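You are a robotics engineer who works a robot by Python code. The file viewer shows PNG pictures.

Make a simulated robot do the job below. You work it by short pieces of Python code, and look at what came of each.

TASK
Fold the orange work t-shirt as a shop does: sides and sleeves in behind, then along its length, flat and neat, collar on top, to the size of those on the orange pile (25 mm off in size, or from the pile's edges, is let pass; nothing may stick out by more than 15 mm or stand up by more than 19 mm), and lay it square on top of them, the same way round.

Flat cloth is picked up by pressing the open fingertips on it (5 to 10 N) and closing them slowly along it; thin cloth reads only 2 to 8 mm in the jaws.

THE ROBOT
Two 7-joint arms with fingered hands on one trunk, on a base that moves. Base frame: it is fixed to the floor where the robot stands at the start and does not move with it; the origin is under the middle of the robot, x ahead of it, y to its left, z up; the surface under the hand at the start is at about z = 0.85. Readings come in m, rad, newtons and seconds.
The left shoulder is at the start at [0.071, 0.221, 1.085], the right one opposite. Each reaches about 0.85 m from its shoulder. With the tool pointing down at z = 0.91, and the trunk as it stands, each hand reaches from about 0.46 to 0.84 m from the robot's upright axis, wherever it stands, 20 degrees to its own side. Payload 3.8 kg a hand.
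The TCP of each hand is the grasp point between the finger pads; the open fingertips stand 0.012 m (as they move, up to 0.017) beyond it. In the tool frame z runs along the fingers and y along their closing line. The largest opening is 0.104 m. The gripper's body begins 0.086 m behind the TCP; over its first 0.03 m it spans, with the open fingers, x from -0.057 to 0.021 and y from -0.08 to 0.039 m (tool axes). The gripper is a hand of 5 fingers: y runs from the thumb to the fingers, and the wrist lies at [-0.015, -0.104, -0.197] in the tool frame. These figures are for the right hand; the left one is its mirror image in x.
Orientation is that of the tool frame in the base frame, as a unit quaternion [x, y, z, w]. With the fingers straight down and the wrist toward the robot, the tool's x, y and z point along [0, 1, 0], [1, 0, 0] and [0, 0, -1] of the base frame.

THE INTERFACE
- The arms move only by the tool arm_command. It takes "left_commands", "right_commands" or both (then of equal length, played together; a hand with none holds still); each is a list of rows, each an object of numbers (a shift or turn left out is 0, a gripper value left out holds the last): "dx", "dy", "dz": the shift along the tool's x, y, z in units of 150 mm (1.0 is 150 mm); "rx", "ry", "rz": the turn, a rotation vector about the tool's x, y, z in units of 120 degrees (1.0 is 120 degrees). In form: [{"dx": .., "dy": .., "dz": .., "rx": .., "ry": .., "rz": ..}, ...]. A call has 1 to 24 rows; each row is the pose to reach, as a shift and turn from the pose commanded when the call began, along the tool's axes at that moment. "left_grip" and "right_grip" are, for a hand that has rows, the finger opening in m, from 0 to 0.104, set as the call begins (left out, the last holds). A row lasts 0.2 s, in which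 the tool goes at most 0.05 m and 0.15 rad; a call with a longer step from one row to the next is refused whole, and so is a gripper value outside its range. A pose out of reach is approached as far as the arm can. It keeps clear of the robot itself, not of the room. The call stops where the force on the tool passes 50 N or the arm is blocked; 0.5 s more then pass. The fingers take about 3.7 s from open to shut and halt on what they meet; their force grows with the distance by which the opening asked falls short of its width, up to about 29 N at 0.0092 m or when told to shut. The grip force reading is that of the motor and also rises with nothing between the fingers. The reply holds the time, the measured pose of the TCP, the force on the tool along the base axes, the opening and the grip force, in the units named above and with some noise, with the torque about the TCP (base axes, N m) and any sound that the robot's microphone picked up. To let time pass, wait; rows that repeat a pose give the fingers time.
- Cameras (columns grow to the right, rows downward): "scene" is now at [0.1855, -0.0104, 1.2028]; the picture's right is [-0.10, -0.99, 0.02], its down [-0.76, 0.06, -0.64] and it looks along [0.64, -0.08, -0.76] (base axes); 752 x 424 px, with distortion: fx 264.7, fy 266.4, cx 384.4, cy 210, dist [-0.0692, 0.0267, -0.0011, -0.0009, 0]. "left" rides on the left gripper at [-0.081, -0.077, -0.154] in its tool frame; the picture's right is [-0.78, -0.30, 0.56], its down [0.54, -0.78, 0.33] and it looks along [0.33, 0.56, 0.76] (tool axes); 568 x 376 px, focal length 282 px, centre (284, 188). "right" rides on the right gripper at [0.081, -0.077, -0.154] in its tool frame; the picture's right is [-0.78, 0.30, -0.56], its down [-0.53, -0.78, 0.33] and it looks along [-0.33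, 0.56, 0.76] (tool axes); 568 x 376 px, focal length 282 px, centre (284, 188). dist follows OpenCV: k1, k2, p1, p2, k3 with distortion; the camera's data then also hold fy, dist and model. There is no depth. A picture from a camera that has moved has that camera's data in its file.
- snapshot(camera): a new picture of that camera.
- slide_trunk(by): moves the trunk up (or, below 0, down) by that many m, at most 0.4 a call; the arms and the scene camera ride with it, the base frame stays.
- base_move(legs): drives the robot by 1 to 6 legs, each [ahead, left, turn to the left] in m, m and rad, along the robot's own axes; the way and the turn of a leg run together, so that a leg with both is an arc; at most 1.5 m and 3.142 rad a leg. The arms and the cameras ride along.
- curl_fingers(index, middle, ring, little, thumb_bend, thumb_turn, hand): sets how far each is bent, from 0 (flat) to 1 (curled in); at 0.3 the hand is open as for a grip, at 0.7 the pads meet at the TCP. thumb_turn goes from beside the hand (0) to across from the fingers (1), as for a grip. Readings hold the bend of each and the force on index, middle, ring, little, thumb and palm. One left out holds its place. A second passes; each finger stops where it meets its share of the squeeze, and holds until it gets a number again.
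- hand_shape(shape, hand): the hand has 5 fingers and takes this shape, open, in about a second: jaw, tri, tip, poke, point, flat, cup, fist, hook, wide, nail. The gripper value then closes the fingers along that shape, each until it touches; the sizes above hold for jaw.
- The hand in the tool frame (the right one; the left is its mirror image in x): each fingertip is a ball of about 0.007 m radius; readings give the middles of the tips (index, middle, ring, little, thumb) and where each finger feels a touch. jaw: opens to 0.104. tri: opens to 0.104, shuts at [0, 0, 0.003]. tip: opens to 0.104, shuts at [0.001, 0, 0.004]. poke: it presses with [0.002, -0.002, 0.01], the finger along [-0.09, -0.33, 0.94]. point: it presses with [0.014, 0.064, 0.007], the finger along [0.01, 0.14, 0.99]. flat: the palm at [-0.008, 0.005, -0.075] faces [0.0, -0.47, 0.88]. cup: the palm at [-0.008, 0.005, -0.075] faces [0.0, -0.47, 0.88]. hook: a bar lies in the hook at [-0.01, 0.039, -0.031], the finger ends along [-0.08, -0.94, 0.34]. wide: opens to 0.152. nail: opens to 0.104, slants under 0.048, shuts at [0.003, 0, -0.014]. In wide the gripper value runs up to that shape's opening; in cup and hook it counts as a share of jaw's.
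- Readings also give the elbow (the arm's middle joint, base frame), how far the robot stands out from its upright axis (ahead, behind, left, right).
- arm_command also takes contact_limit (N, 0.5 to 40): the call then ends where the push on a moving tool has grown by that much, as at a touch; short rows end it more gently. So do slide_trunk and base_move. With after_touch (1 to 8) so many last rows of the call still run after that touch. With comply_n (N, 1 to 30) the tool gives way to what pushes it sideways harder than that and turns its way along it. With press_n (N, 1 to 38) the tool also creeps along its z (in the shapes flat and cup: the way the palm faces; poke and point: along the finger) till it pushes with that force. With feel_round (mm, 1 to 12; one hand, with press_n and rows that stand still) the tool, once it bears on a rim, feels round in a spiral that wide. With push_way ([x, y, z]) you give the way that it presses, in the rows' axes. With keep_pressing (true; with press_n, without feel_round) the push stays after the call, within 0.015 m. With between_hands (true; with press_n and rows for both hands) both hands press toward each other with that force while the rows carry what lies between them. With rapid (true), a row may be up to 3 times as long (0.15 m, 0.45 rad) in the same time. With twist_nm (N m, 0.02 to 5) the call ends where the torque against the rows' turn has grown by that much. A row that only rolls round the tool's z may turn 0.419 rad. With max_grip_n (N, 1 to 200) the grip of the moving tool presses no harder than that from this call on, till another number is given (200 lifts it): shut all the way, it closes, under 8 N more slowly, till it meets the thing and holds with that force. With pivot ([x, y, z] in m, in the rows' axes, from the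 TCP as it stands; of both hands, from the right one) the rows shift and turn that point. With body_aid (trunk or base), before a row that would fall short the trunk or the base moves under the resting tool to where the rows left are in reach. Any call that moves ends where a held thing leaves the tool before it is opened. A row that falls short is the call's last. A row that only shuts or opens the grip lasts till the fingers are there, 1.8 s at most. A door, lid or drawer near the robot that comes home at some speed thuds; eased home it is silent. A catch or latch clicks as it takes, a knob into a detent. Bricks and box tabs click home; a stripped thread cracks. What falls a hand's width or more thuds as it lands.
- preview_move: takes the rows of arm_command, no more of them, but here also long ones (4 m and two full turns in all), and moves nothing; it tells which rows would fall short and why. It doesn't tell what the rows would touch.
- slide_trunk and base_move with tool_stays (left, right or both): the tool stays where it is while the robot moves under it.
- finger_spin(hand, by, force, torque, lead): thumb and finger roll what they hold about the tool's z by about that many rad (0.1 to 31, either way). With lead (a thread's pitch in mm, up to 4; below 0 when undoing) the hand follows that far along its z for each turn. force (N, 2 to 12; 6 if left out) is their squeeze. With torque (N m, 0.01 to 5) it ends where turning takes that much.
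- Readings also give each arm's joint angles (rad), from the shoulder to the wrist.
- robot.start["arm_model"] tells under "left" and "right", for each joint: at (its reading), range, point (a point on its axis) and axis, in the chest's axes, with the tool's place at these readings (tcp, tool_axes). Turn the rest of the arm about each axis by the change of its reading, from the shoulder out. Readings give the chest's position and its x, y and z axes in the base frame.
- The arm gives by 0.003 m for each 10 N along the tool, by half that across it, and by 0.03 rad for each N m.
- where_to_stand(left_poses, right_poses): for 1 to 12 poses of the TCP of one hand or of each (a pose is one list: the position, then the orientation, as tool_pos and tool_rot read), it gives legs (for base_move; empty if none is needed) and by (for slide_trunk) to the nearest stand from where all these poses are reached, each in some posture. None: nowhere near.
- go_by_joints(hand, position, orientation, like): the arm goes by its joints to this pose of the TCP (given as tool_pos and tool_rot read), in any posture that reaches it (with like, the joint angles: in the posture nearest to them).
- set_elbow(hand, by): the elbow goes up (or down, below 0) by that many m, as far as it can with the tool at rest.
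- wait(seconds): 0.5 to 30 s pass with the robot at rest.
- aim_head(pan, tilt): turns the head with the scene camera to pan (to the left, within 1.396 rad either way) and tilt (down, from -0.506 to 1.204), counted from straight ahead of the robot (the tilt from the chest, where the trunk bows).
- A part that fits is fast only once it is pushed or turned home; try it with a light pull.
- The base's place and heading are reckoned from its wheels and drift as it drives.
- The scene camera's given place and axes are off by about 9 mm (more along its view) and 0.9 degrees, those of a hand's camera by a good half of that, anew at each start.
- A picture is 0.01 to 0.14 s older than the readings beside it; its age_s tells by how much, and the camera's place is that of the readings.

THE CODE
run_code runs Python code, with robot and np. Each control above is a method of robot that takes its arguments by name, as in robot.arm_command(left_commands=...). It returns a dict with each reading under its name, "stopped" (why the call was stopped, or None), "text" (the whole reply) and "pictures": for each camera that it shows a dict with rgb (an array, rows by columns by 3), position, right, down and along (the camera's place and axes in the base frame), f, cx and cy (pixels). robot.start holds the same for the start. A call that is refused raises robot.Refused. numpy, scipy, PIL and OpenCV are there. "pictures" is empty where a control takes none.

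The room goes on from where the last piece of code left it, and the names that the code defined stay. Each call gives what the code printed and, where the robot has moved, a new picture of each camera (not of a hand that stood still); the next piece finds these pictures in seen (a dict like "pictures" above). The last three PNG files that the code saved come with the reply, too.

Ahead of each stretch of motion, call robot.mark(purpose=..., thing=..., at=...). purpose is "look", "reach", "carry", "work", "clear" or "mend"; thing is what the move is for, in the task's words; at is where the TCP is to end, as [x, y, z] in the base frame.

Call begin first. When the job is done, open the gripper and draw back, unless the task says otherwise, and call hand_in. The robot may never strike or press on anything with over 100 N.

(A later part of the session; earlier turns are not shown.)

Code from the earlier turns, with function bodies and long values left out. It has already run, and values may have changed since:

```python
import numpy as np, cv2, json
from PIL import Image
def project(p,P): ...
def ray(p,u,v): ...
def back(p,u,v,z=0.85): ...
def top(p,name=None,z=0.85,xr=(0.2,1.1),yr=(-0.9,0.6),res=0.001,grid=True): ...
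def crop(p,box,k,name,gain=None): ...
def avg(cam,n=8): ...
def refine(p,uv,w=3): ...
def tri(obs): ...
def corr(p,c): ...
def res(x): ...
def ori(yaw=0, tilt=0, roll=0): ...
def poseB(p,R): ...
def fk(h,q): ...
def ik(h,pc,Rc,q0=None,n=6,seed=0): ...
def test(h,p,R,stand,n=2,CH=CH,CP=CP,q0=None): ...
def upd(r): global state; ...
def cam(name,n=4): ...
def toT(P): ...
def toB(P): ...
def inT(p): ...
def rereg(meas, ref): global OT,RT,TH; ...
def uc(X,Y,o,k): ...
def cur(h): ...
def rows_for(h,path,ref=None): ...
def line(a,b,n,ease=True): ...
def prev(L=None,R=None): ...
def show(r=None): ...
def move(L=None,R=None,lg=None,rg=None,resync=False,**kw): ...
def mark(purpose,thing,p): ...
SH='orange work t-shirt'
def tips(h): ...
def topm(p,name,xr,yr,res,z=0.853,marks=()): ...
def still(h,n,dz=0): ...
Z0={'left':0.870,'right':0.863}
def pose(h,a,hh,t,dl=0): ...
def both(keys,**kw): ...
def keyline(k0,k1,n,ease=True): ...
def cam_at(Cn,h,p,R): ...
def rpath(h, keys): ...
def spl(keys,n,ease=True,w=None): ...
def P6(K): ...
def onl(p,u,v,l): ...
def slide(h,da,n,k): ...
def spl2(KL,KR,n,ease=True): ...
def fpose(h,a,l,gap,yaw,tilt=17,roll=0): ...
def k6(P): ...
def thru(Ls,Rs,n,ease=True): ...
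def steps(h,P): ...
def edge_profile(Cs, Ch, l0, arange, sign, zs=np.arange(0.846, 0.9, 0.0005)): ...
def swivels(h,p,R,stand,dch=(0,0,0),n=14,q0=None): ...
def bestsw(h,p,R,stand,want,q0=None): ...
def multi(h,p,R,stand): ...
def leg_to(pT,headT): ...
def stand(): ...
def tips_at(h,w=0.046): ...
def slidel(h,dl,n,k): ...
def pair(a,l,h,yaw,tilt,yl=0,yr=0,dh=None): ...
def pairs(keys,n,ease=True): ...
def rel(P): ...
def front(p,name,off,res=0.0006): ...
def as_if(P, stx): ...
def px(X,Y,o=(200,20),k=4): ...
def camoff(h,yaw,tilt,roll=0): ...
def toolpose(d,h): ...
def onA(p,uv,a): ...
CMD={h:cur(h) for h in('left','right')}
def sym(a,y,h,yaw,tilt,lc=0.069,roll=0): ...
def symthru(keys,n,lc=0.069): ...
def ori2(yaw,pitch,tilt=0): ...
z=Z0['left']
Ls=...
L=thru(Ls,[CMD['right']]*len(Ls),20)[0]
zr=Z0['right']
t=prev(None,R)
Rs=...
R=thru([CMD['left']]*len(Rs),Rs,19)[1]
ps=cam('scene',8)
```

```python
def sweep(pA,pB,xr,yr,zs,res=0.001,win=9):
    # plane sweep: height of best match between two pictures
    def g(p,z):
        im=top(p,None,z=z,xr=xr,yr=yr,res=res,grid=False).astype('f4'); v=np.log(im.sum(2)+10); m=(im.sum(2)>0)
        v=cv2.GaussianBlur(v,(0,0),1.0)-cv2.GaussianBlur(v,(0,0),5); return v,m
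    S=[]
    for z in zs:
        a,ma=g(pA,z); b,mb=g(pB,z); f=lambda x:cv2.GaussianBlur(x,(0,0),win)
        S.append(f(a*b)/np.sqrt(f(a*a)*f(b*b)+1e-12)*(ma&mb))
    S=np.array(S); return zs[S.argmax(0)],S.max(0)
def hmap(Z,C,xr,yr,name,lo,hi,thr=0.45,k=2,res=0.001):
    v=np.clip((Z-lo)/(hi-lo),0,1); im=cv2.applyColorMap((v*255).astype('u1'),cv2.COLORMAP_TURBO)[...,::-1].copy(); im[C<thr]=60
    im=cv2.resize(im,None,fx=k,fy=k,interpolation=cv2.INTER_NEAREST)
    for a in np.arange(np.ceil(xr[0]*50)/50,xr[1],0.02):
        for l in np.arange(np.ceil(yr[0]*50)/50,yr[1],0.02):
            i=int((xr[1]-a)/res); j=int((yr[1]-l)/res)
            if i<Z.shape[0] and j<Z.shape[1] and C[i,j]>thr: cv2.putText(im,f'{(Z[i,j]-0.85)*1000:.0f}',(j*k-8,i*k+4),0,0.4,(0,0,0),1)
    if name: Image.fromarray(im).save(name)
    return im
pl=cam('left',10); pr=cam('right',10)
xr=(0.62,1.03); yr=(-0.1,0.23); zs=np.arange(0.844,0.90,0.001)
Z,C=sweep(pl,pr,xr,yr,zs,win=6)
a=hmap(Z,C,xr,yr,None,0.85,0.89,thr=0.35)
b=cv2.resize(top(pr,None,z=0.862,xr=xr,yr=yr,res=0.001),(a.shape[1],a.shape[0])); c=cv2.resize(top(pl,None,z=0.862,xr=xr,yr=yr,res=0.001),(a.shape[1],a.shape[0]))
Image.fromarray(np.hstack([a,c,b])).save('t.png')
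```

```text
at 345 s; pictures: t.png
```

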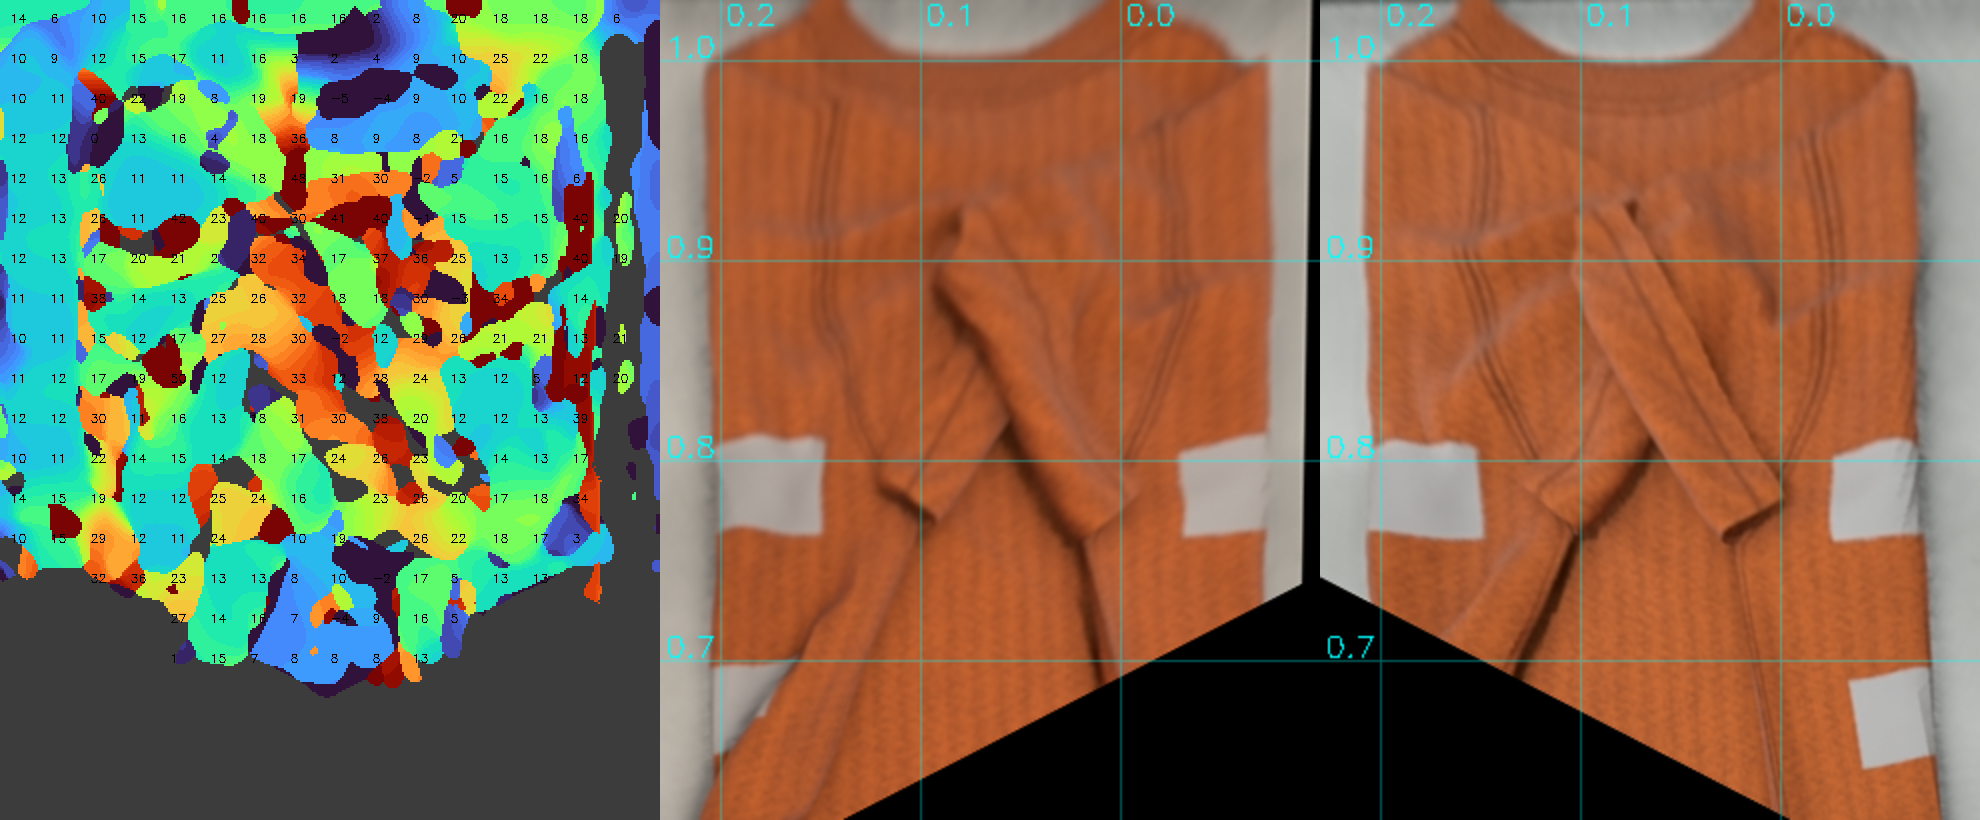

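```python
mark('work',SH+' left cuff',(0.765,0.055,0.88))
Ls=[(np.array([0.80,0.185,z+0.06]),ori(-38,4)),(np.array([0.815,0.158,z+0.014]),ori(-42,4)),(np.array([0.803,0.125,z+0.009]),ori(-42,4)),(np.array([0.765,0.058,z+0.009]),ori(-42,4))]
L=thru(Ls,[CMD['right']]*len(Ls),19)[0]; print(steps('left',L),prev(L)[:30]); r=move(L,lg=0.0); show()
Ls=[(np.array([0.752,0.045,z+0.035]),ori(-42,4)),(np.array([0.73,0.10,z+0.10]),ori(-36,4)),(np.array([0.70,0.25,z+0.14]),ori(-25,4))]
L=thru(Ls,[CMD['right']]*len(Ls),12)[0]; print(steps('left',L),prev(L)[:30]); r=move(L)
ps=cam('scene',6); crop(ps,(300,0,480,130),7,'s.png',gain=1.4)
```

```text
(np.float64(0.024), 0.032) every row is in reach
left fin
t 348.9 stopped None
left [0.7641 0.0581 0.8794] ypr [-42.2   3.9  -0.1] F [ 0.2 -0.3 -0.1] w 0.0 gf 29.3 ff [0.0, 0.0, 0.0, 0.1, 0.1, 0.0] elb [0.46 0.39 1.05] q [ 1.68  0.4  -1.44  1.31  1.32 -0.93  0.2 ]
right [ 0.7195 -0.1258  1.0226] ypr [24.9  5.3  0.1] F [0.1 0.  0.4] w 0.0348 gf 0.0 ff [0.0, 0.0, 0.1, 0.0, 0.1, 0.0] elb [ 0.36 -0.37  1.12] q [ 2.01  1.01 -1.49  1.7   1.52 -1.11  0.3 ]
(np.float64(0.03), 0.043) every row is in reach
left fin
at 352 s; pictures: scene, left, s.png
```

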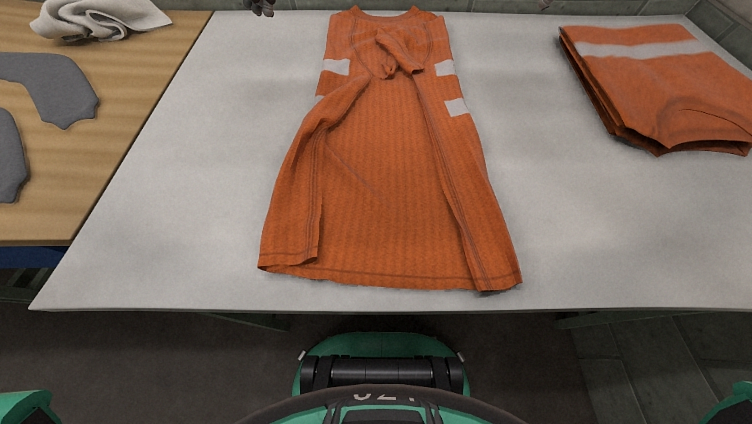

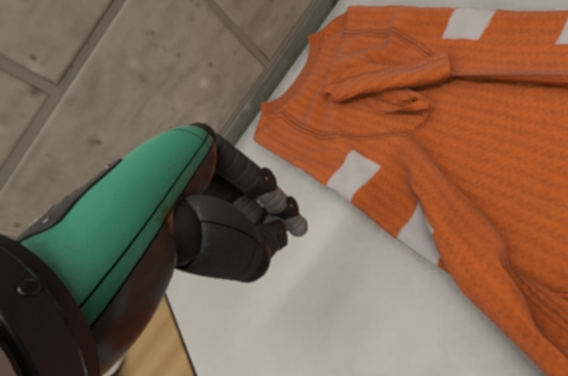

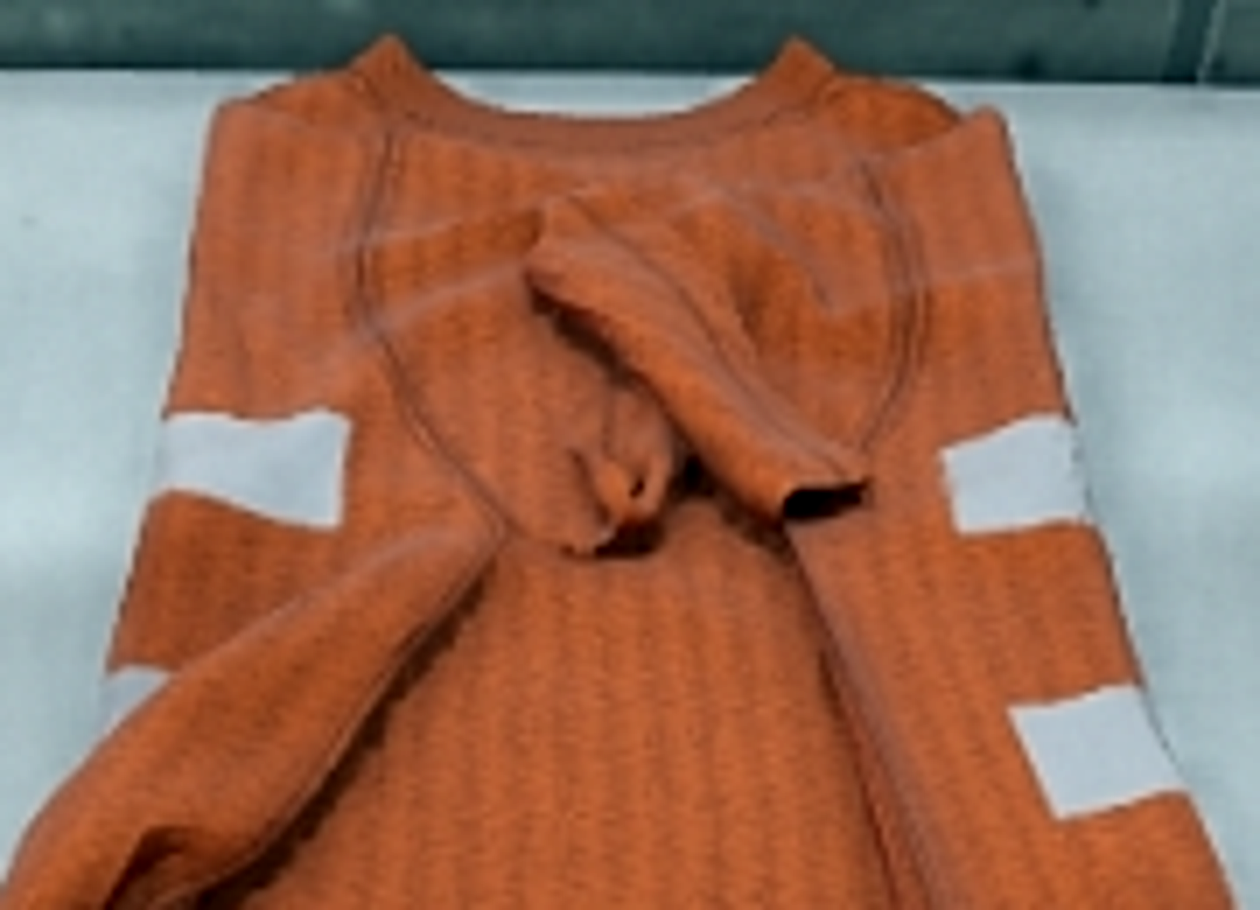

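```python
pl=cam('left',10); pr=cam('right',10)
crop(pl,(300,30,480,160),6,'l.png',gain=2.0); crop(pr,(70,50,250,180),6,'r.png',gain=2.0)
xr=(0.68,0.98); yr=(-0.05,0.18)
Image.fromarray(np.hstack([top(p,None,z=0.866,xr=xr,yr=yr,res=0.0004) for p in (pl,pr,ps)])).save('t.png')
```

```text
at 352 s; pictures: l.png, r.png, t.png
```

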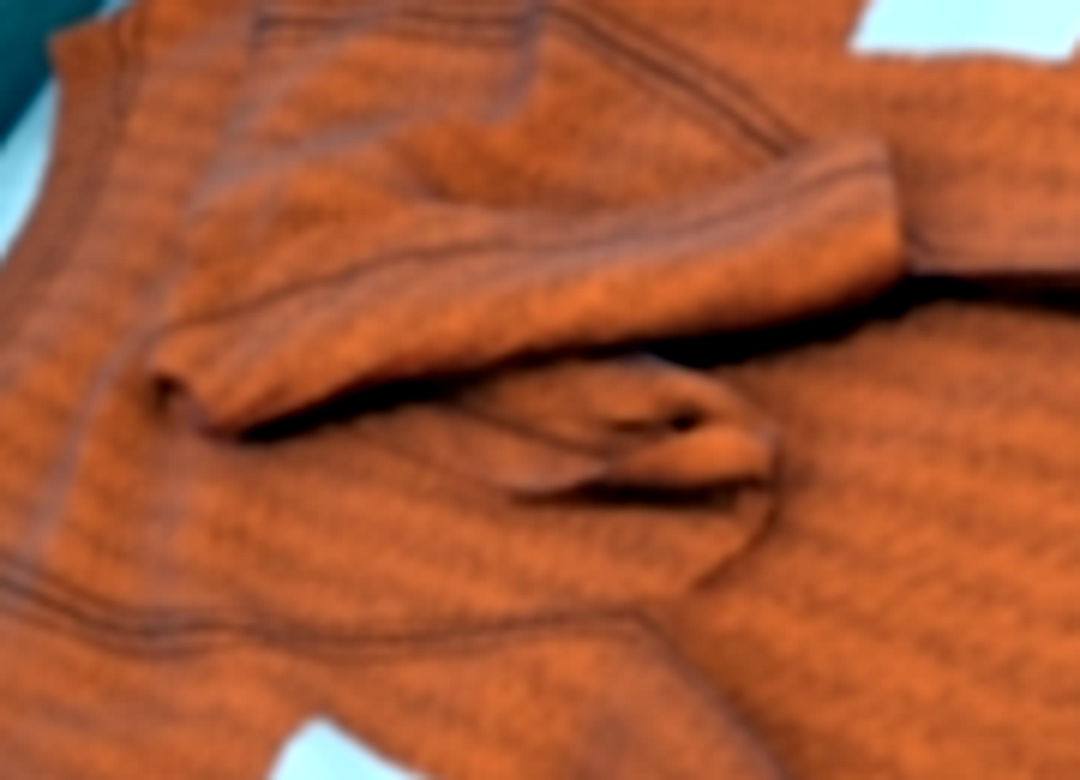

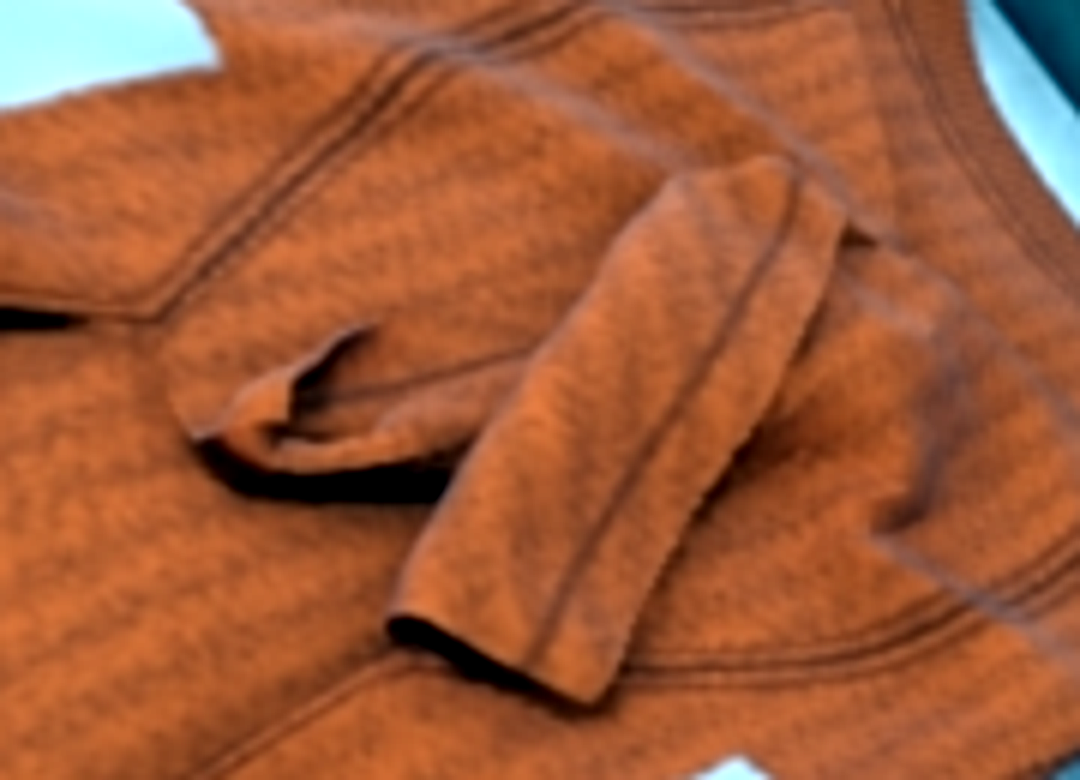

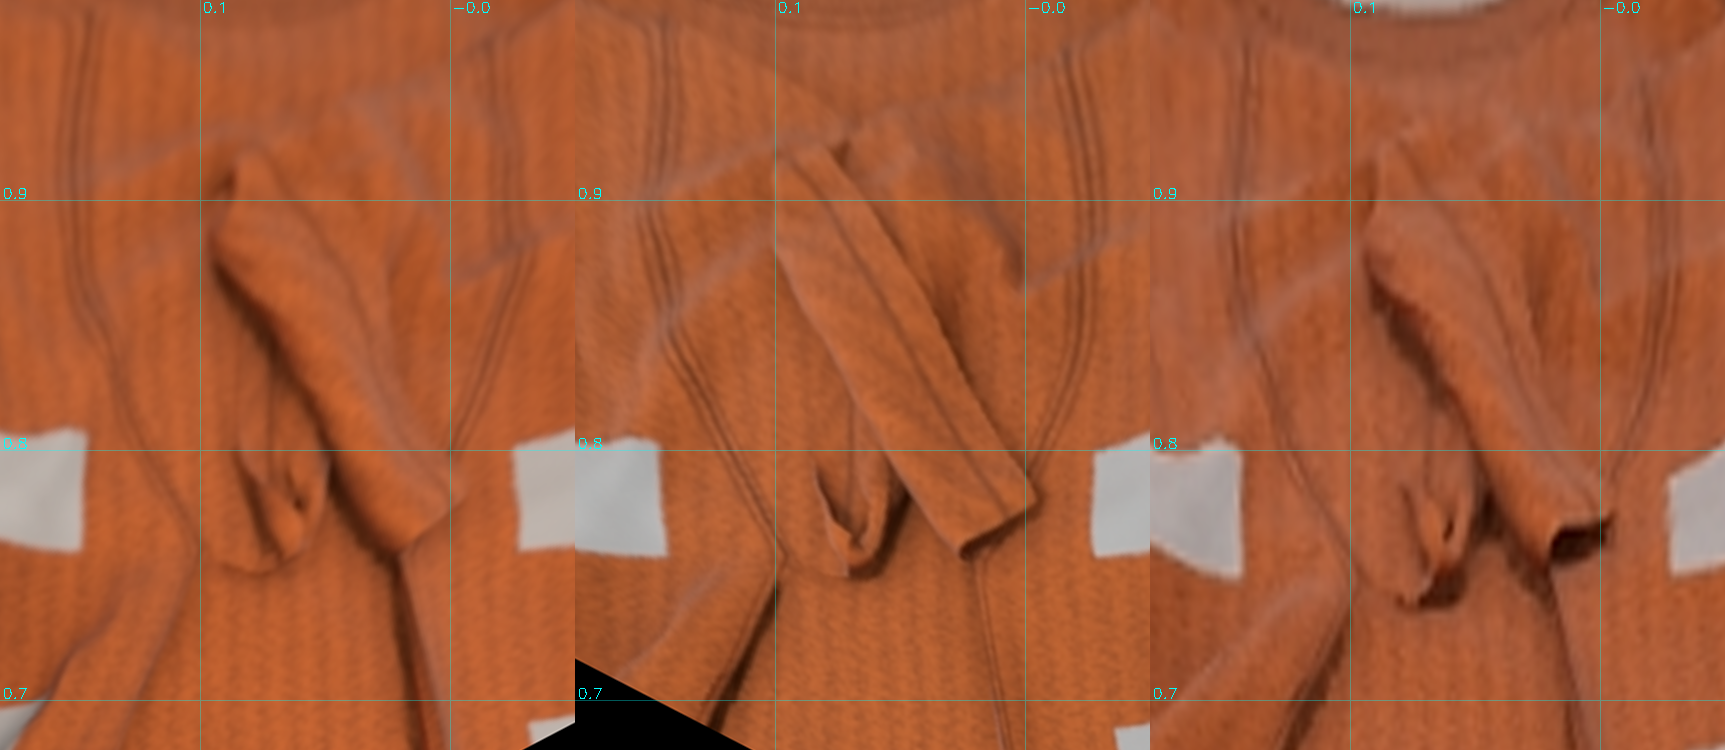

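```python
mark('reach',SH+' hem flaps',(0.39,0.066,0.92))
leg=leg_to((-0.12,0.07),0.0); r=upd(robot.base_move(legs=[leg])); print(r['stopped'],stand())
CMD={h:cur(h) for h in('left','right')}
HL=(np.array([0.412,0.198,z+0.05]),ori(-88,0)); HR=(np.array([0.375,-0.068,zr+0.05]),ori(88,0))
L,R=thru([HL],[HR],13); print(steps('left',L),steps('right',R)); t=prev(L,R); print(t[:300])
l,r_=sym(0.372,0.07,0.005,88,0,0.066); print(prev([l],[r_])[:200])
if t.startswith('every'):
    r=move(L,R,lg=0.04,rg=0.04); show()
    ps=cam('scene',6); pl=cam('left',6); pr=cam('right',6)
    Image.fromarray(np.hstack([top(p,None,z=0.858,xr=(0.3,0.62),yr=(-0.15,0.28),res=0.0008) for p in (pl,pr,ps)])).save('t.png')
```

```text
None (-0.11600856673651574, 0.06651246540644101, 0.7533392211321014)
(np.float64(0.011), 0.107) (np.float64(0.017), 0.105)
every row is in reach
left fingertips at the last pose, as now bent (base frame): [[0.447, 0.041, 0.916], [0.466, 0.037, 0.917], [0.481, 0.028, 0.919], [0.494, 0.02, 0.932], [0.455, 0.034, 0.926]]
right fingertips at the last pose, as now bent (base frame): [[0.33, -0.171, 0.909], [0.346, -0.177, 0.
every row is in reach
left fingertips at the last pose, as now bent (base frame): [[0.387, -0.002, 0.871], [0.407, -0.007, 0.872], [0.422, -0.016, 0.874], [0.435, -0.024, 0.887], [0.395, -0.009, 0.881
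t 357.2 stopped None
left [0.4117 0.1981 0.9209] ypr [-88.5   0.1   0.4] F [-0.3 -0.3 -0.1] w 0.0393 gf 0.0 ff [0.1, 0.0, 0.0, 0.0, 0.0, 0.0] elb [0.16 0.49 1.06] q [ 1.62  0.86 -1.24  1.62  1.94 -1.32 -0.83]
right [ 0.3742 -0.0679  0.9141] ypr [88.   0.1 -0.1] F [ 0.5 -0.   0.4] w 0.0387 gf 0.0 ff [0.1, 0.1, 0.0, 0.0, 0.1, 0.1] elb [ 0.14 -0.39  1.08] q [ 1.74  1.02 -1.42  1.81  2.02 -1.21 -0.8 ]
at 357 s; pictures: scene, right, left, t.png
```

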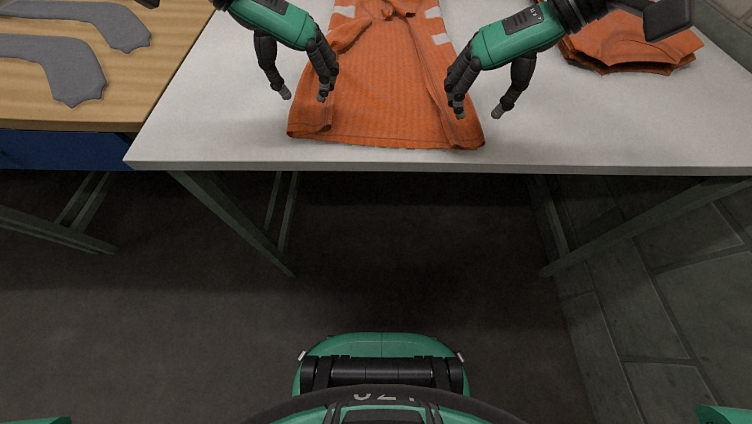

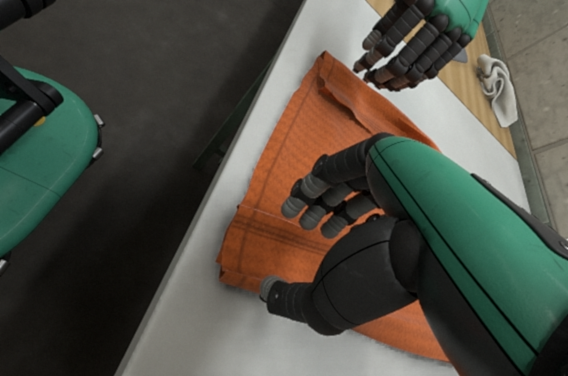

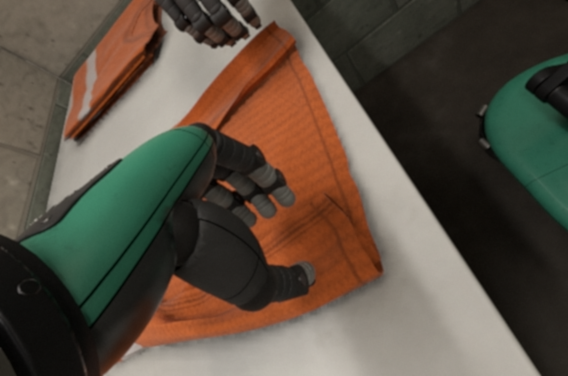

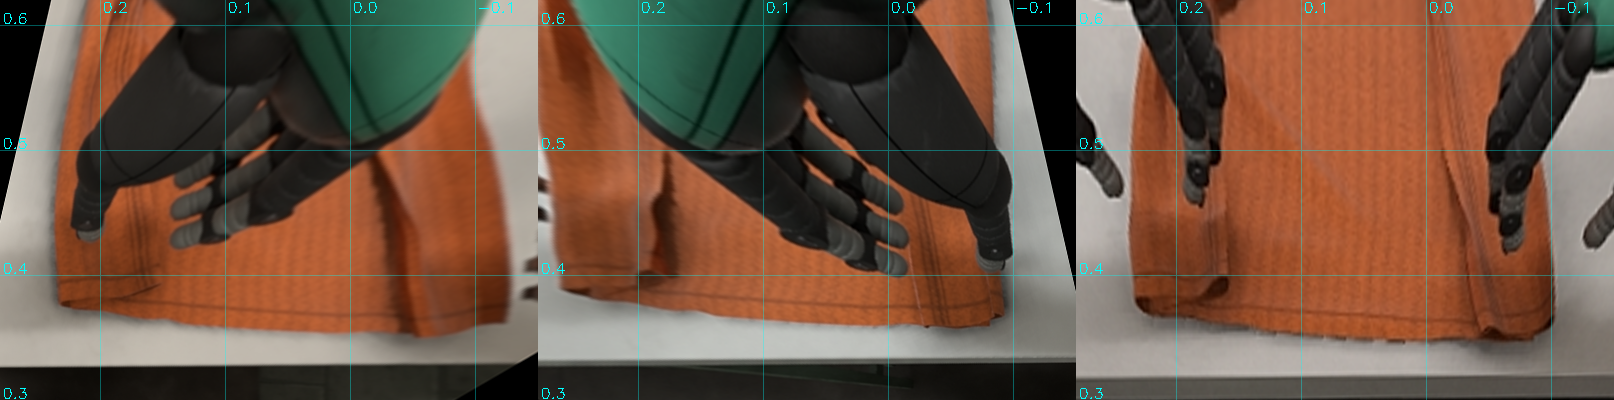

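```python
show()
pS=cam('scene',6); pL=cam('left',6); pR=cam('right',6)
top(pS,'s.png',z=0.855,xr=(0.28,1.1),yr=(-0.7,0.45),res=0.001)
Image.fromarray(np.hstack([pL['rgb'],pR['rgb']])).resize((568*3,376*3//2),Image.BICUBIC).save('h.png')
Image.fromarray(pS['rgb']).resize((752*2,424*2),Image.BICUBIC).save('sc.png')
```

```text
t 357.2 stopped None
left [0.4117 0.1981 0.9209] ypr [-88.5   0.1   0.4] F [-0.3 -0.3 -0.1] w 0.0393 gf 0.0 ff [0.1, 0.0, 0.0, 0.0, 0.0, 0.0] elb [0.16 0.49 1.06] q [ 1.62  0.86 -1.24  1.62  1.94 -1.32 -0.83]
right [ 0.3742 -0.0679  0.9141] ypr [88.   0.1 -0.1] F [ 0.5 -0.   0.4] w 0.0387 gf 0.0 ff [0.1, 0.1, 0.0, 0.0, 0.1, 0.1] elb [ 0.14 -0.39  1.08] q [ 1.74  1.02 -1.42  1.81  2.02 -1.21 -0.8 ]
at 357 s; pictures: s.png, h.png, sc.png
```

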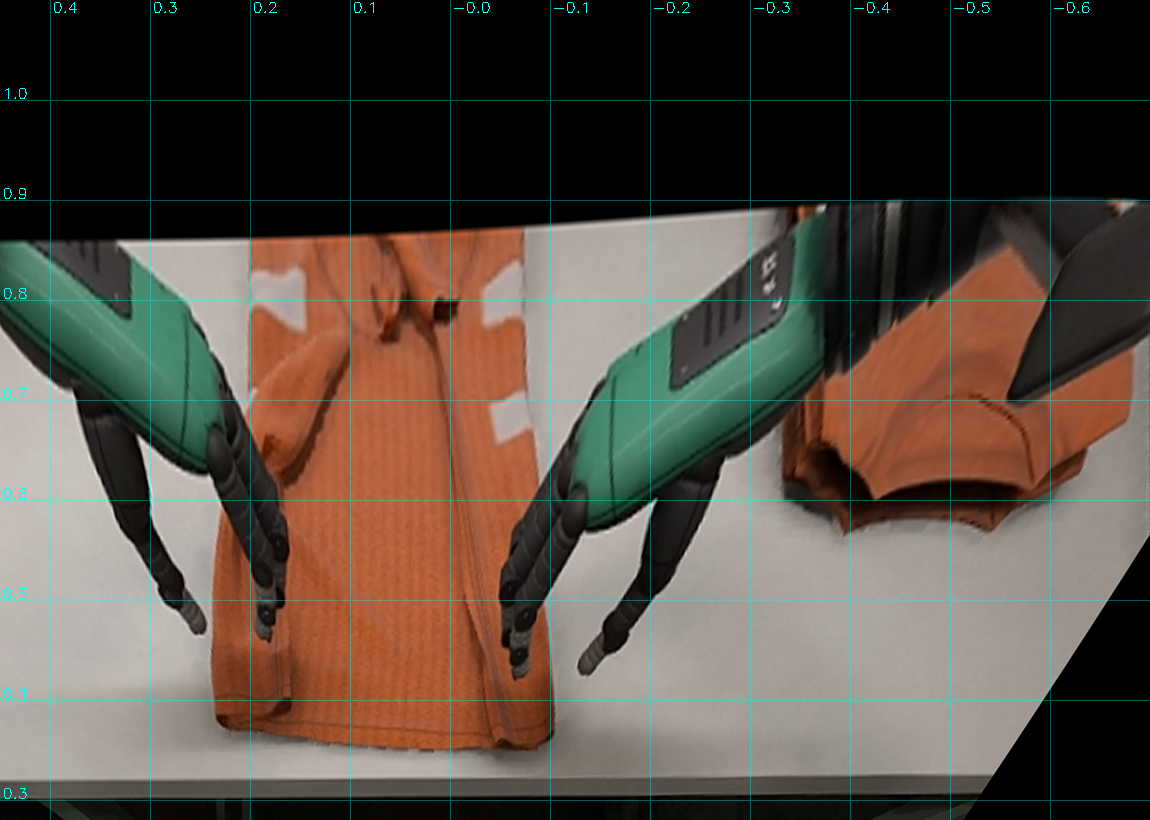

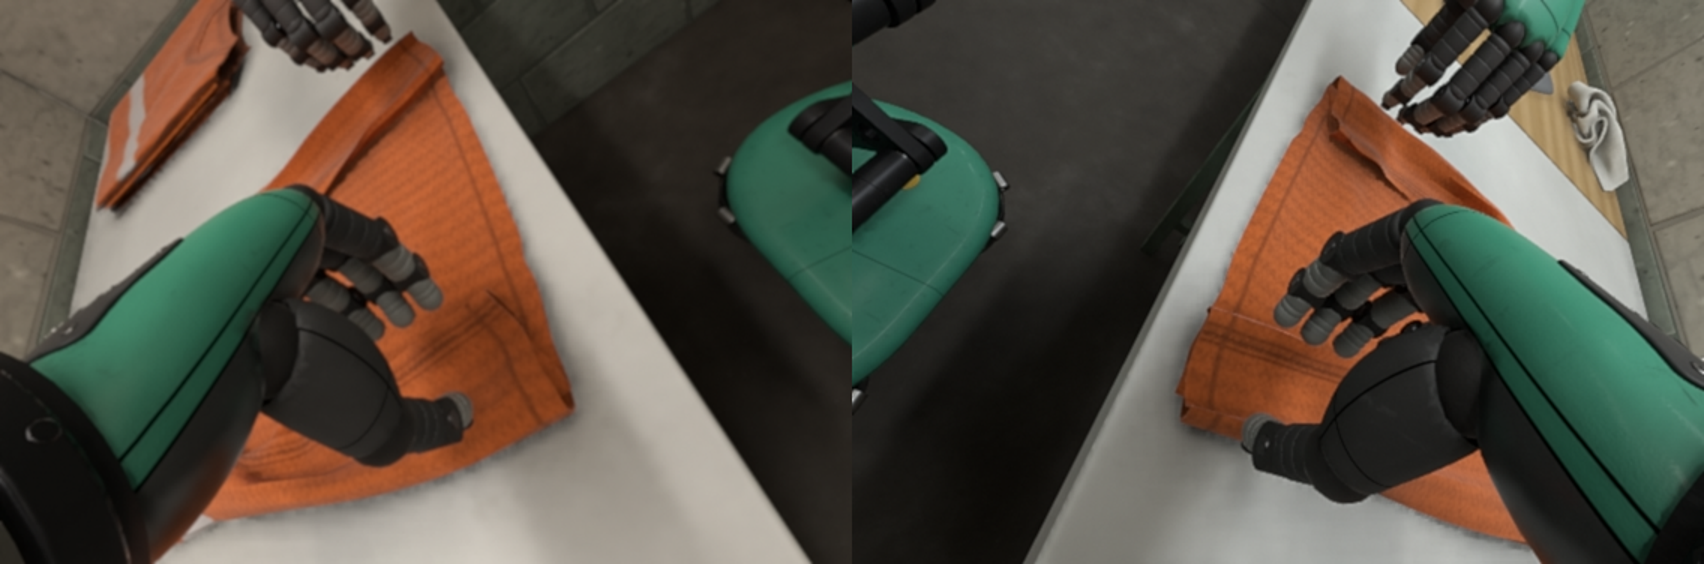

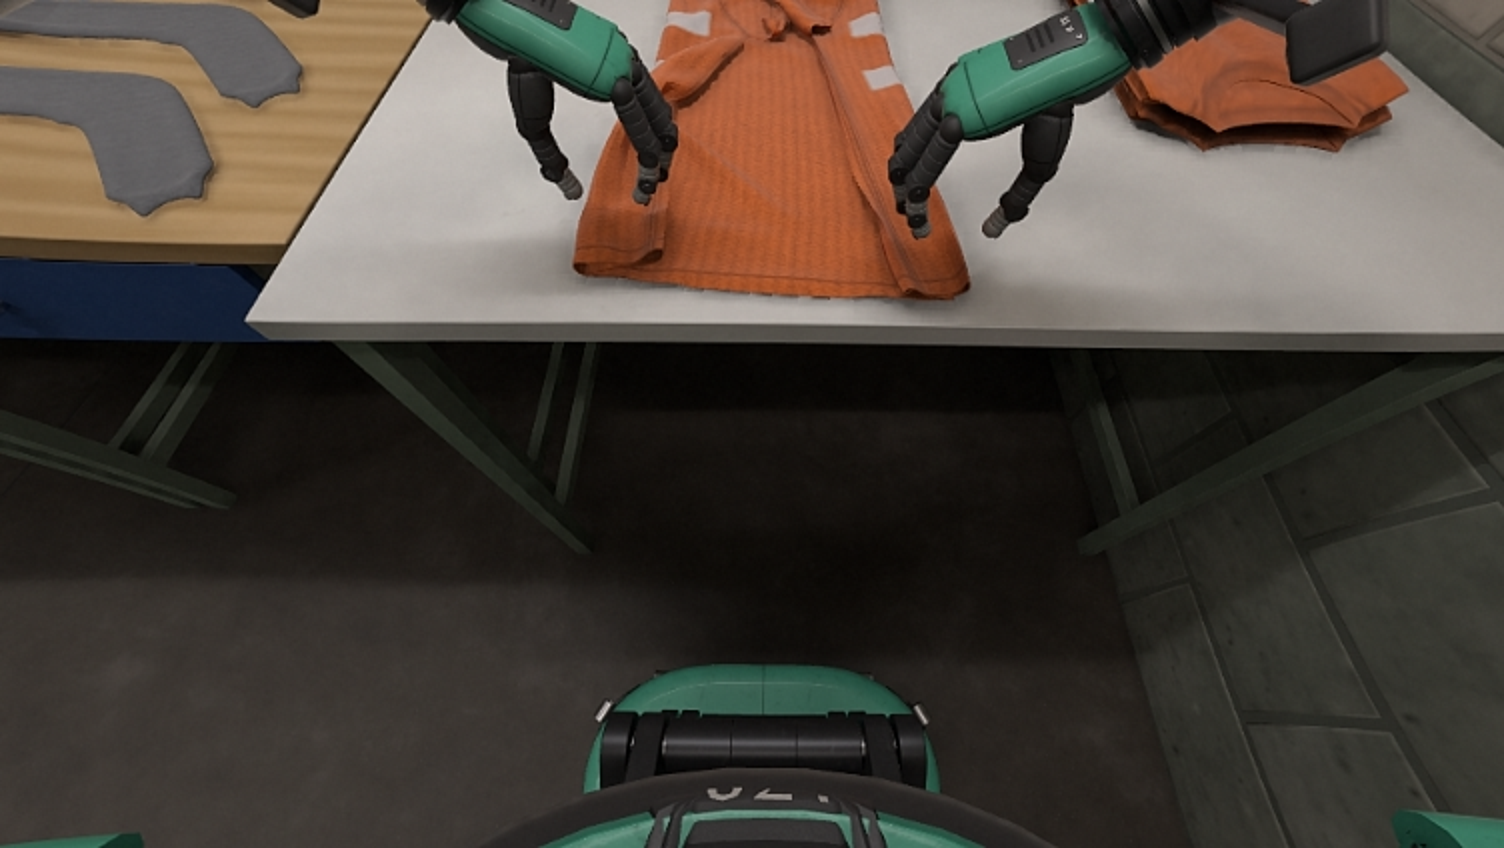

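```python
a=top(pL,None,z=0.858,xr=(0.32,0.56),yr=(0.08,0.3),res=0.0004)
b=top(pR,None,z=0.858,xr=(0.32,0.56),yr=(-0.16,0.06),res=0.0004)
c=top(pS,None,z=0.858,xr=(0.32,0.56),yr=(-0.16,0.28),res=0.0004)
Image.fromarray(np.vstack([np.hstack([a,b])[:,:1100],c[:,:1100]])).save('s.png')
a=top(pR,None,z=0.858,xr=(0.32,0.8),yr=(0.05,0.3),res=0.0005)
b=top(pL,None,z=0.858,xr=(0.32,0.8),yr=(-0.16,0.09),res=0.0005)
Image.fromarray(np.hstack([a,b])).save('h.png')
print(tips('left').round(3)); print(tips('right').round(3))
print(Z0)
```

```text
[[0.406 0.171 0.917]
 [0.423 0.171 0.916]
 [0.441 0.171 0.92 ]
 [0.455 0.17  0.933]
 [0.411 0.225 0.918]]
[[ 0.369 -0.041  0.91 ]
 [ 0.386 -0.042  0.911]
 [ 0.404 -0.041  0.915]
 [ 0.418 -0.039  0.926]
 [ 0.373 -0.096  0.911]]
{'left': 0.87, 'right': 0.863}
at 357 s; pictures: s.png, h.png
```

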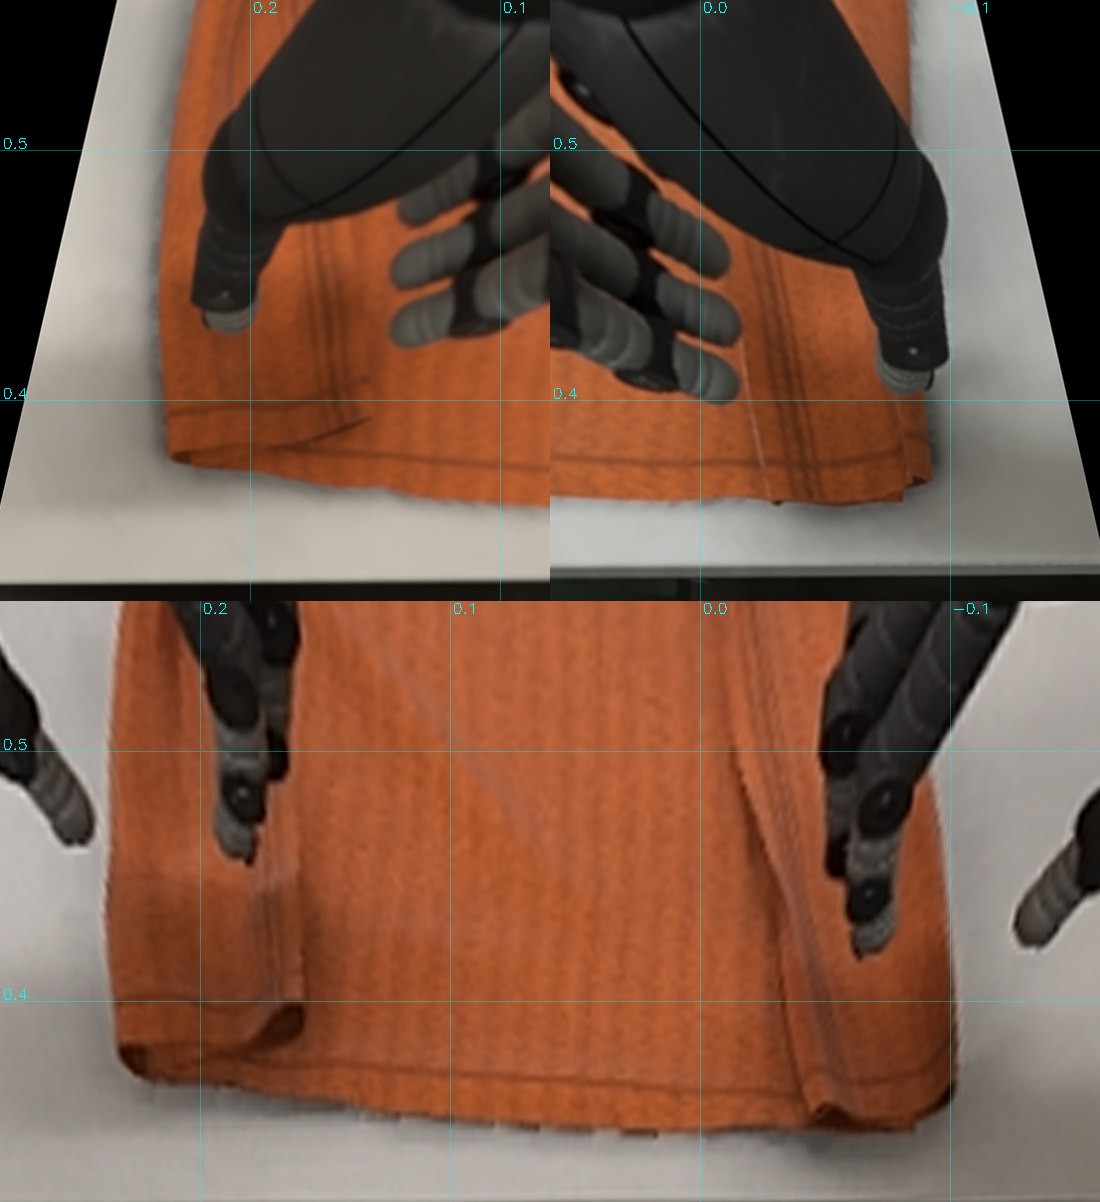

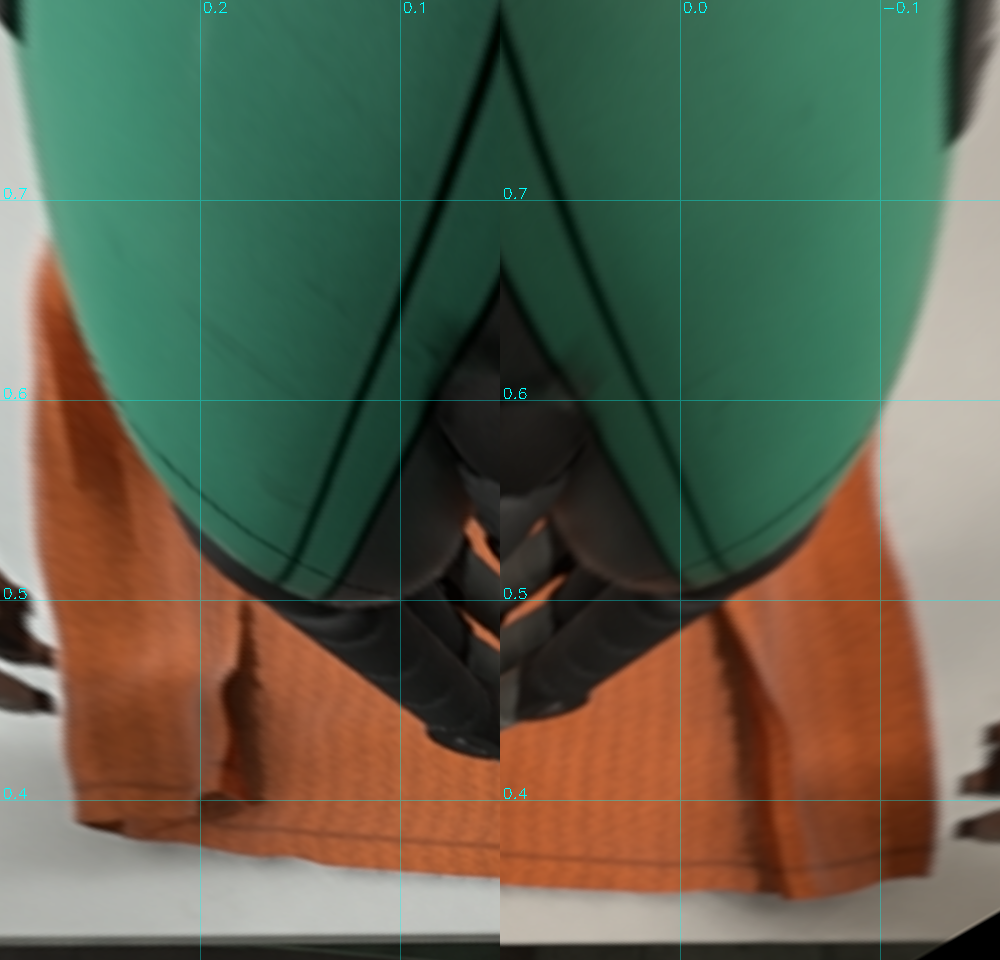

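```python
CMD={h:cur(h) for h in('left','right')}
PL=(np.array([0.408,0.191,Z0['left']+0.008]),ori(-88,0)); PR=(np.array([0.381,-0.056,Z0['right']+0.008]),ori(88,0))
mark('reach','hem corners of the side flaps',PL[0])
L,R=thru([(PL[0]+[0,0,0.018],PL[1]),PL],[(PR[0]+[0,0,0.018],PR[1]),PR],5)
r=move(L,R)
r=move(still('left',4),still('right',4),press_n=7,resync=True)
show()
pL=cam('left',4); pR=cam('right',4)
Image.fromarray(np.hstack([pL['rgb'],pR['rgb']])).resize((568*3,376*3//2),Image.BICUBIC).save('h.png')
pS=cam('scene',4); crop(pS,(250,0,540,180),4,'s.png')
```

```text
t 360.0 stopped None
left [0.4074 0.1906 0.8716] ypr [-87.9   0.2   0. ] F [-0.2 -0.4  6. ] w 0.0396 gf 0.0 ff [0.0, 0.0, 0.0, 0.1, 0.0, 0.0] elb [0.16 0.49 1.03] q [ 1.53  0.86 -1.26  1.64  1.88 -1.24 -0.85]
right [ 0.3808 -0.0561  0.8651] ypr [87.9 -0.1 -0. ] F [ 0.4 -0.4  4.5] w 0.0399 gf 0.0 ff [0.0, 0.1, 0.0, 0.0, 0.1, 0.0] elb [ 0.14 -0.38  1.06] q [ 1.68  0.98 -1.48  1.78  1.97 -1.11 -0.83]
at 360 s; pictures: scene, right, left, h.png, s.png
```

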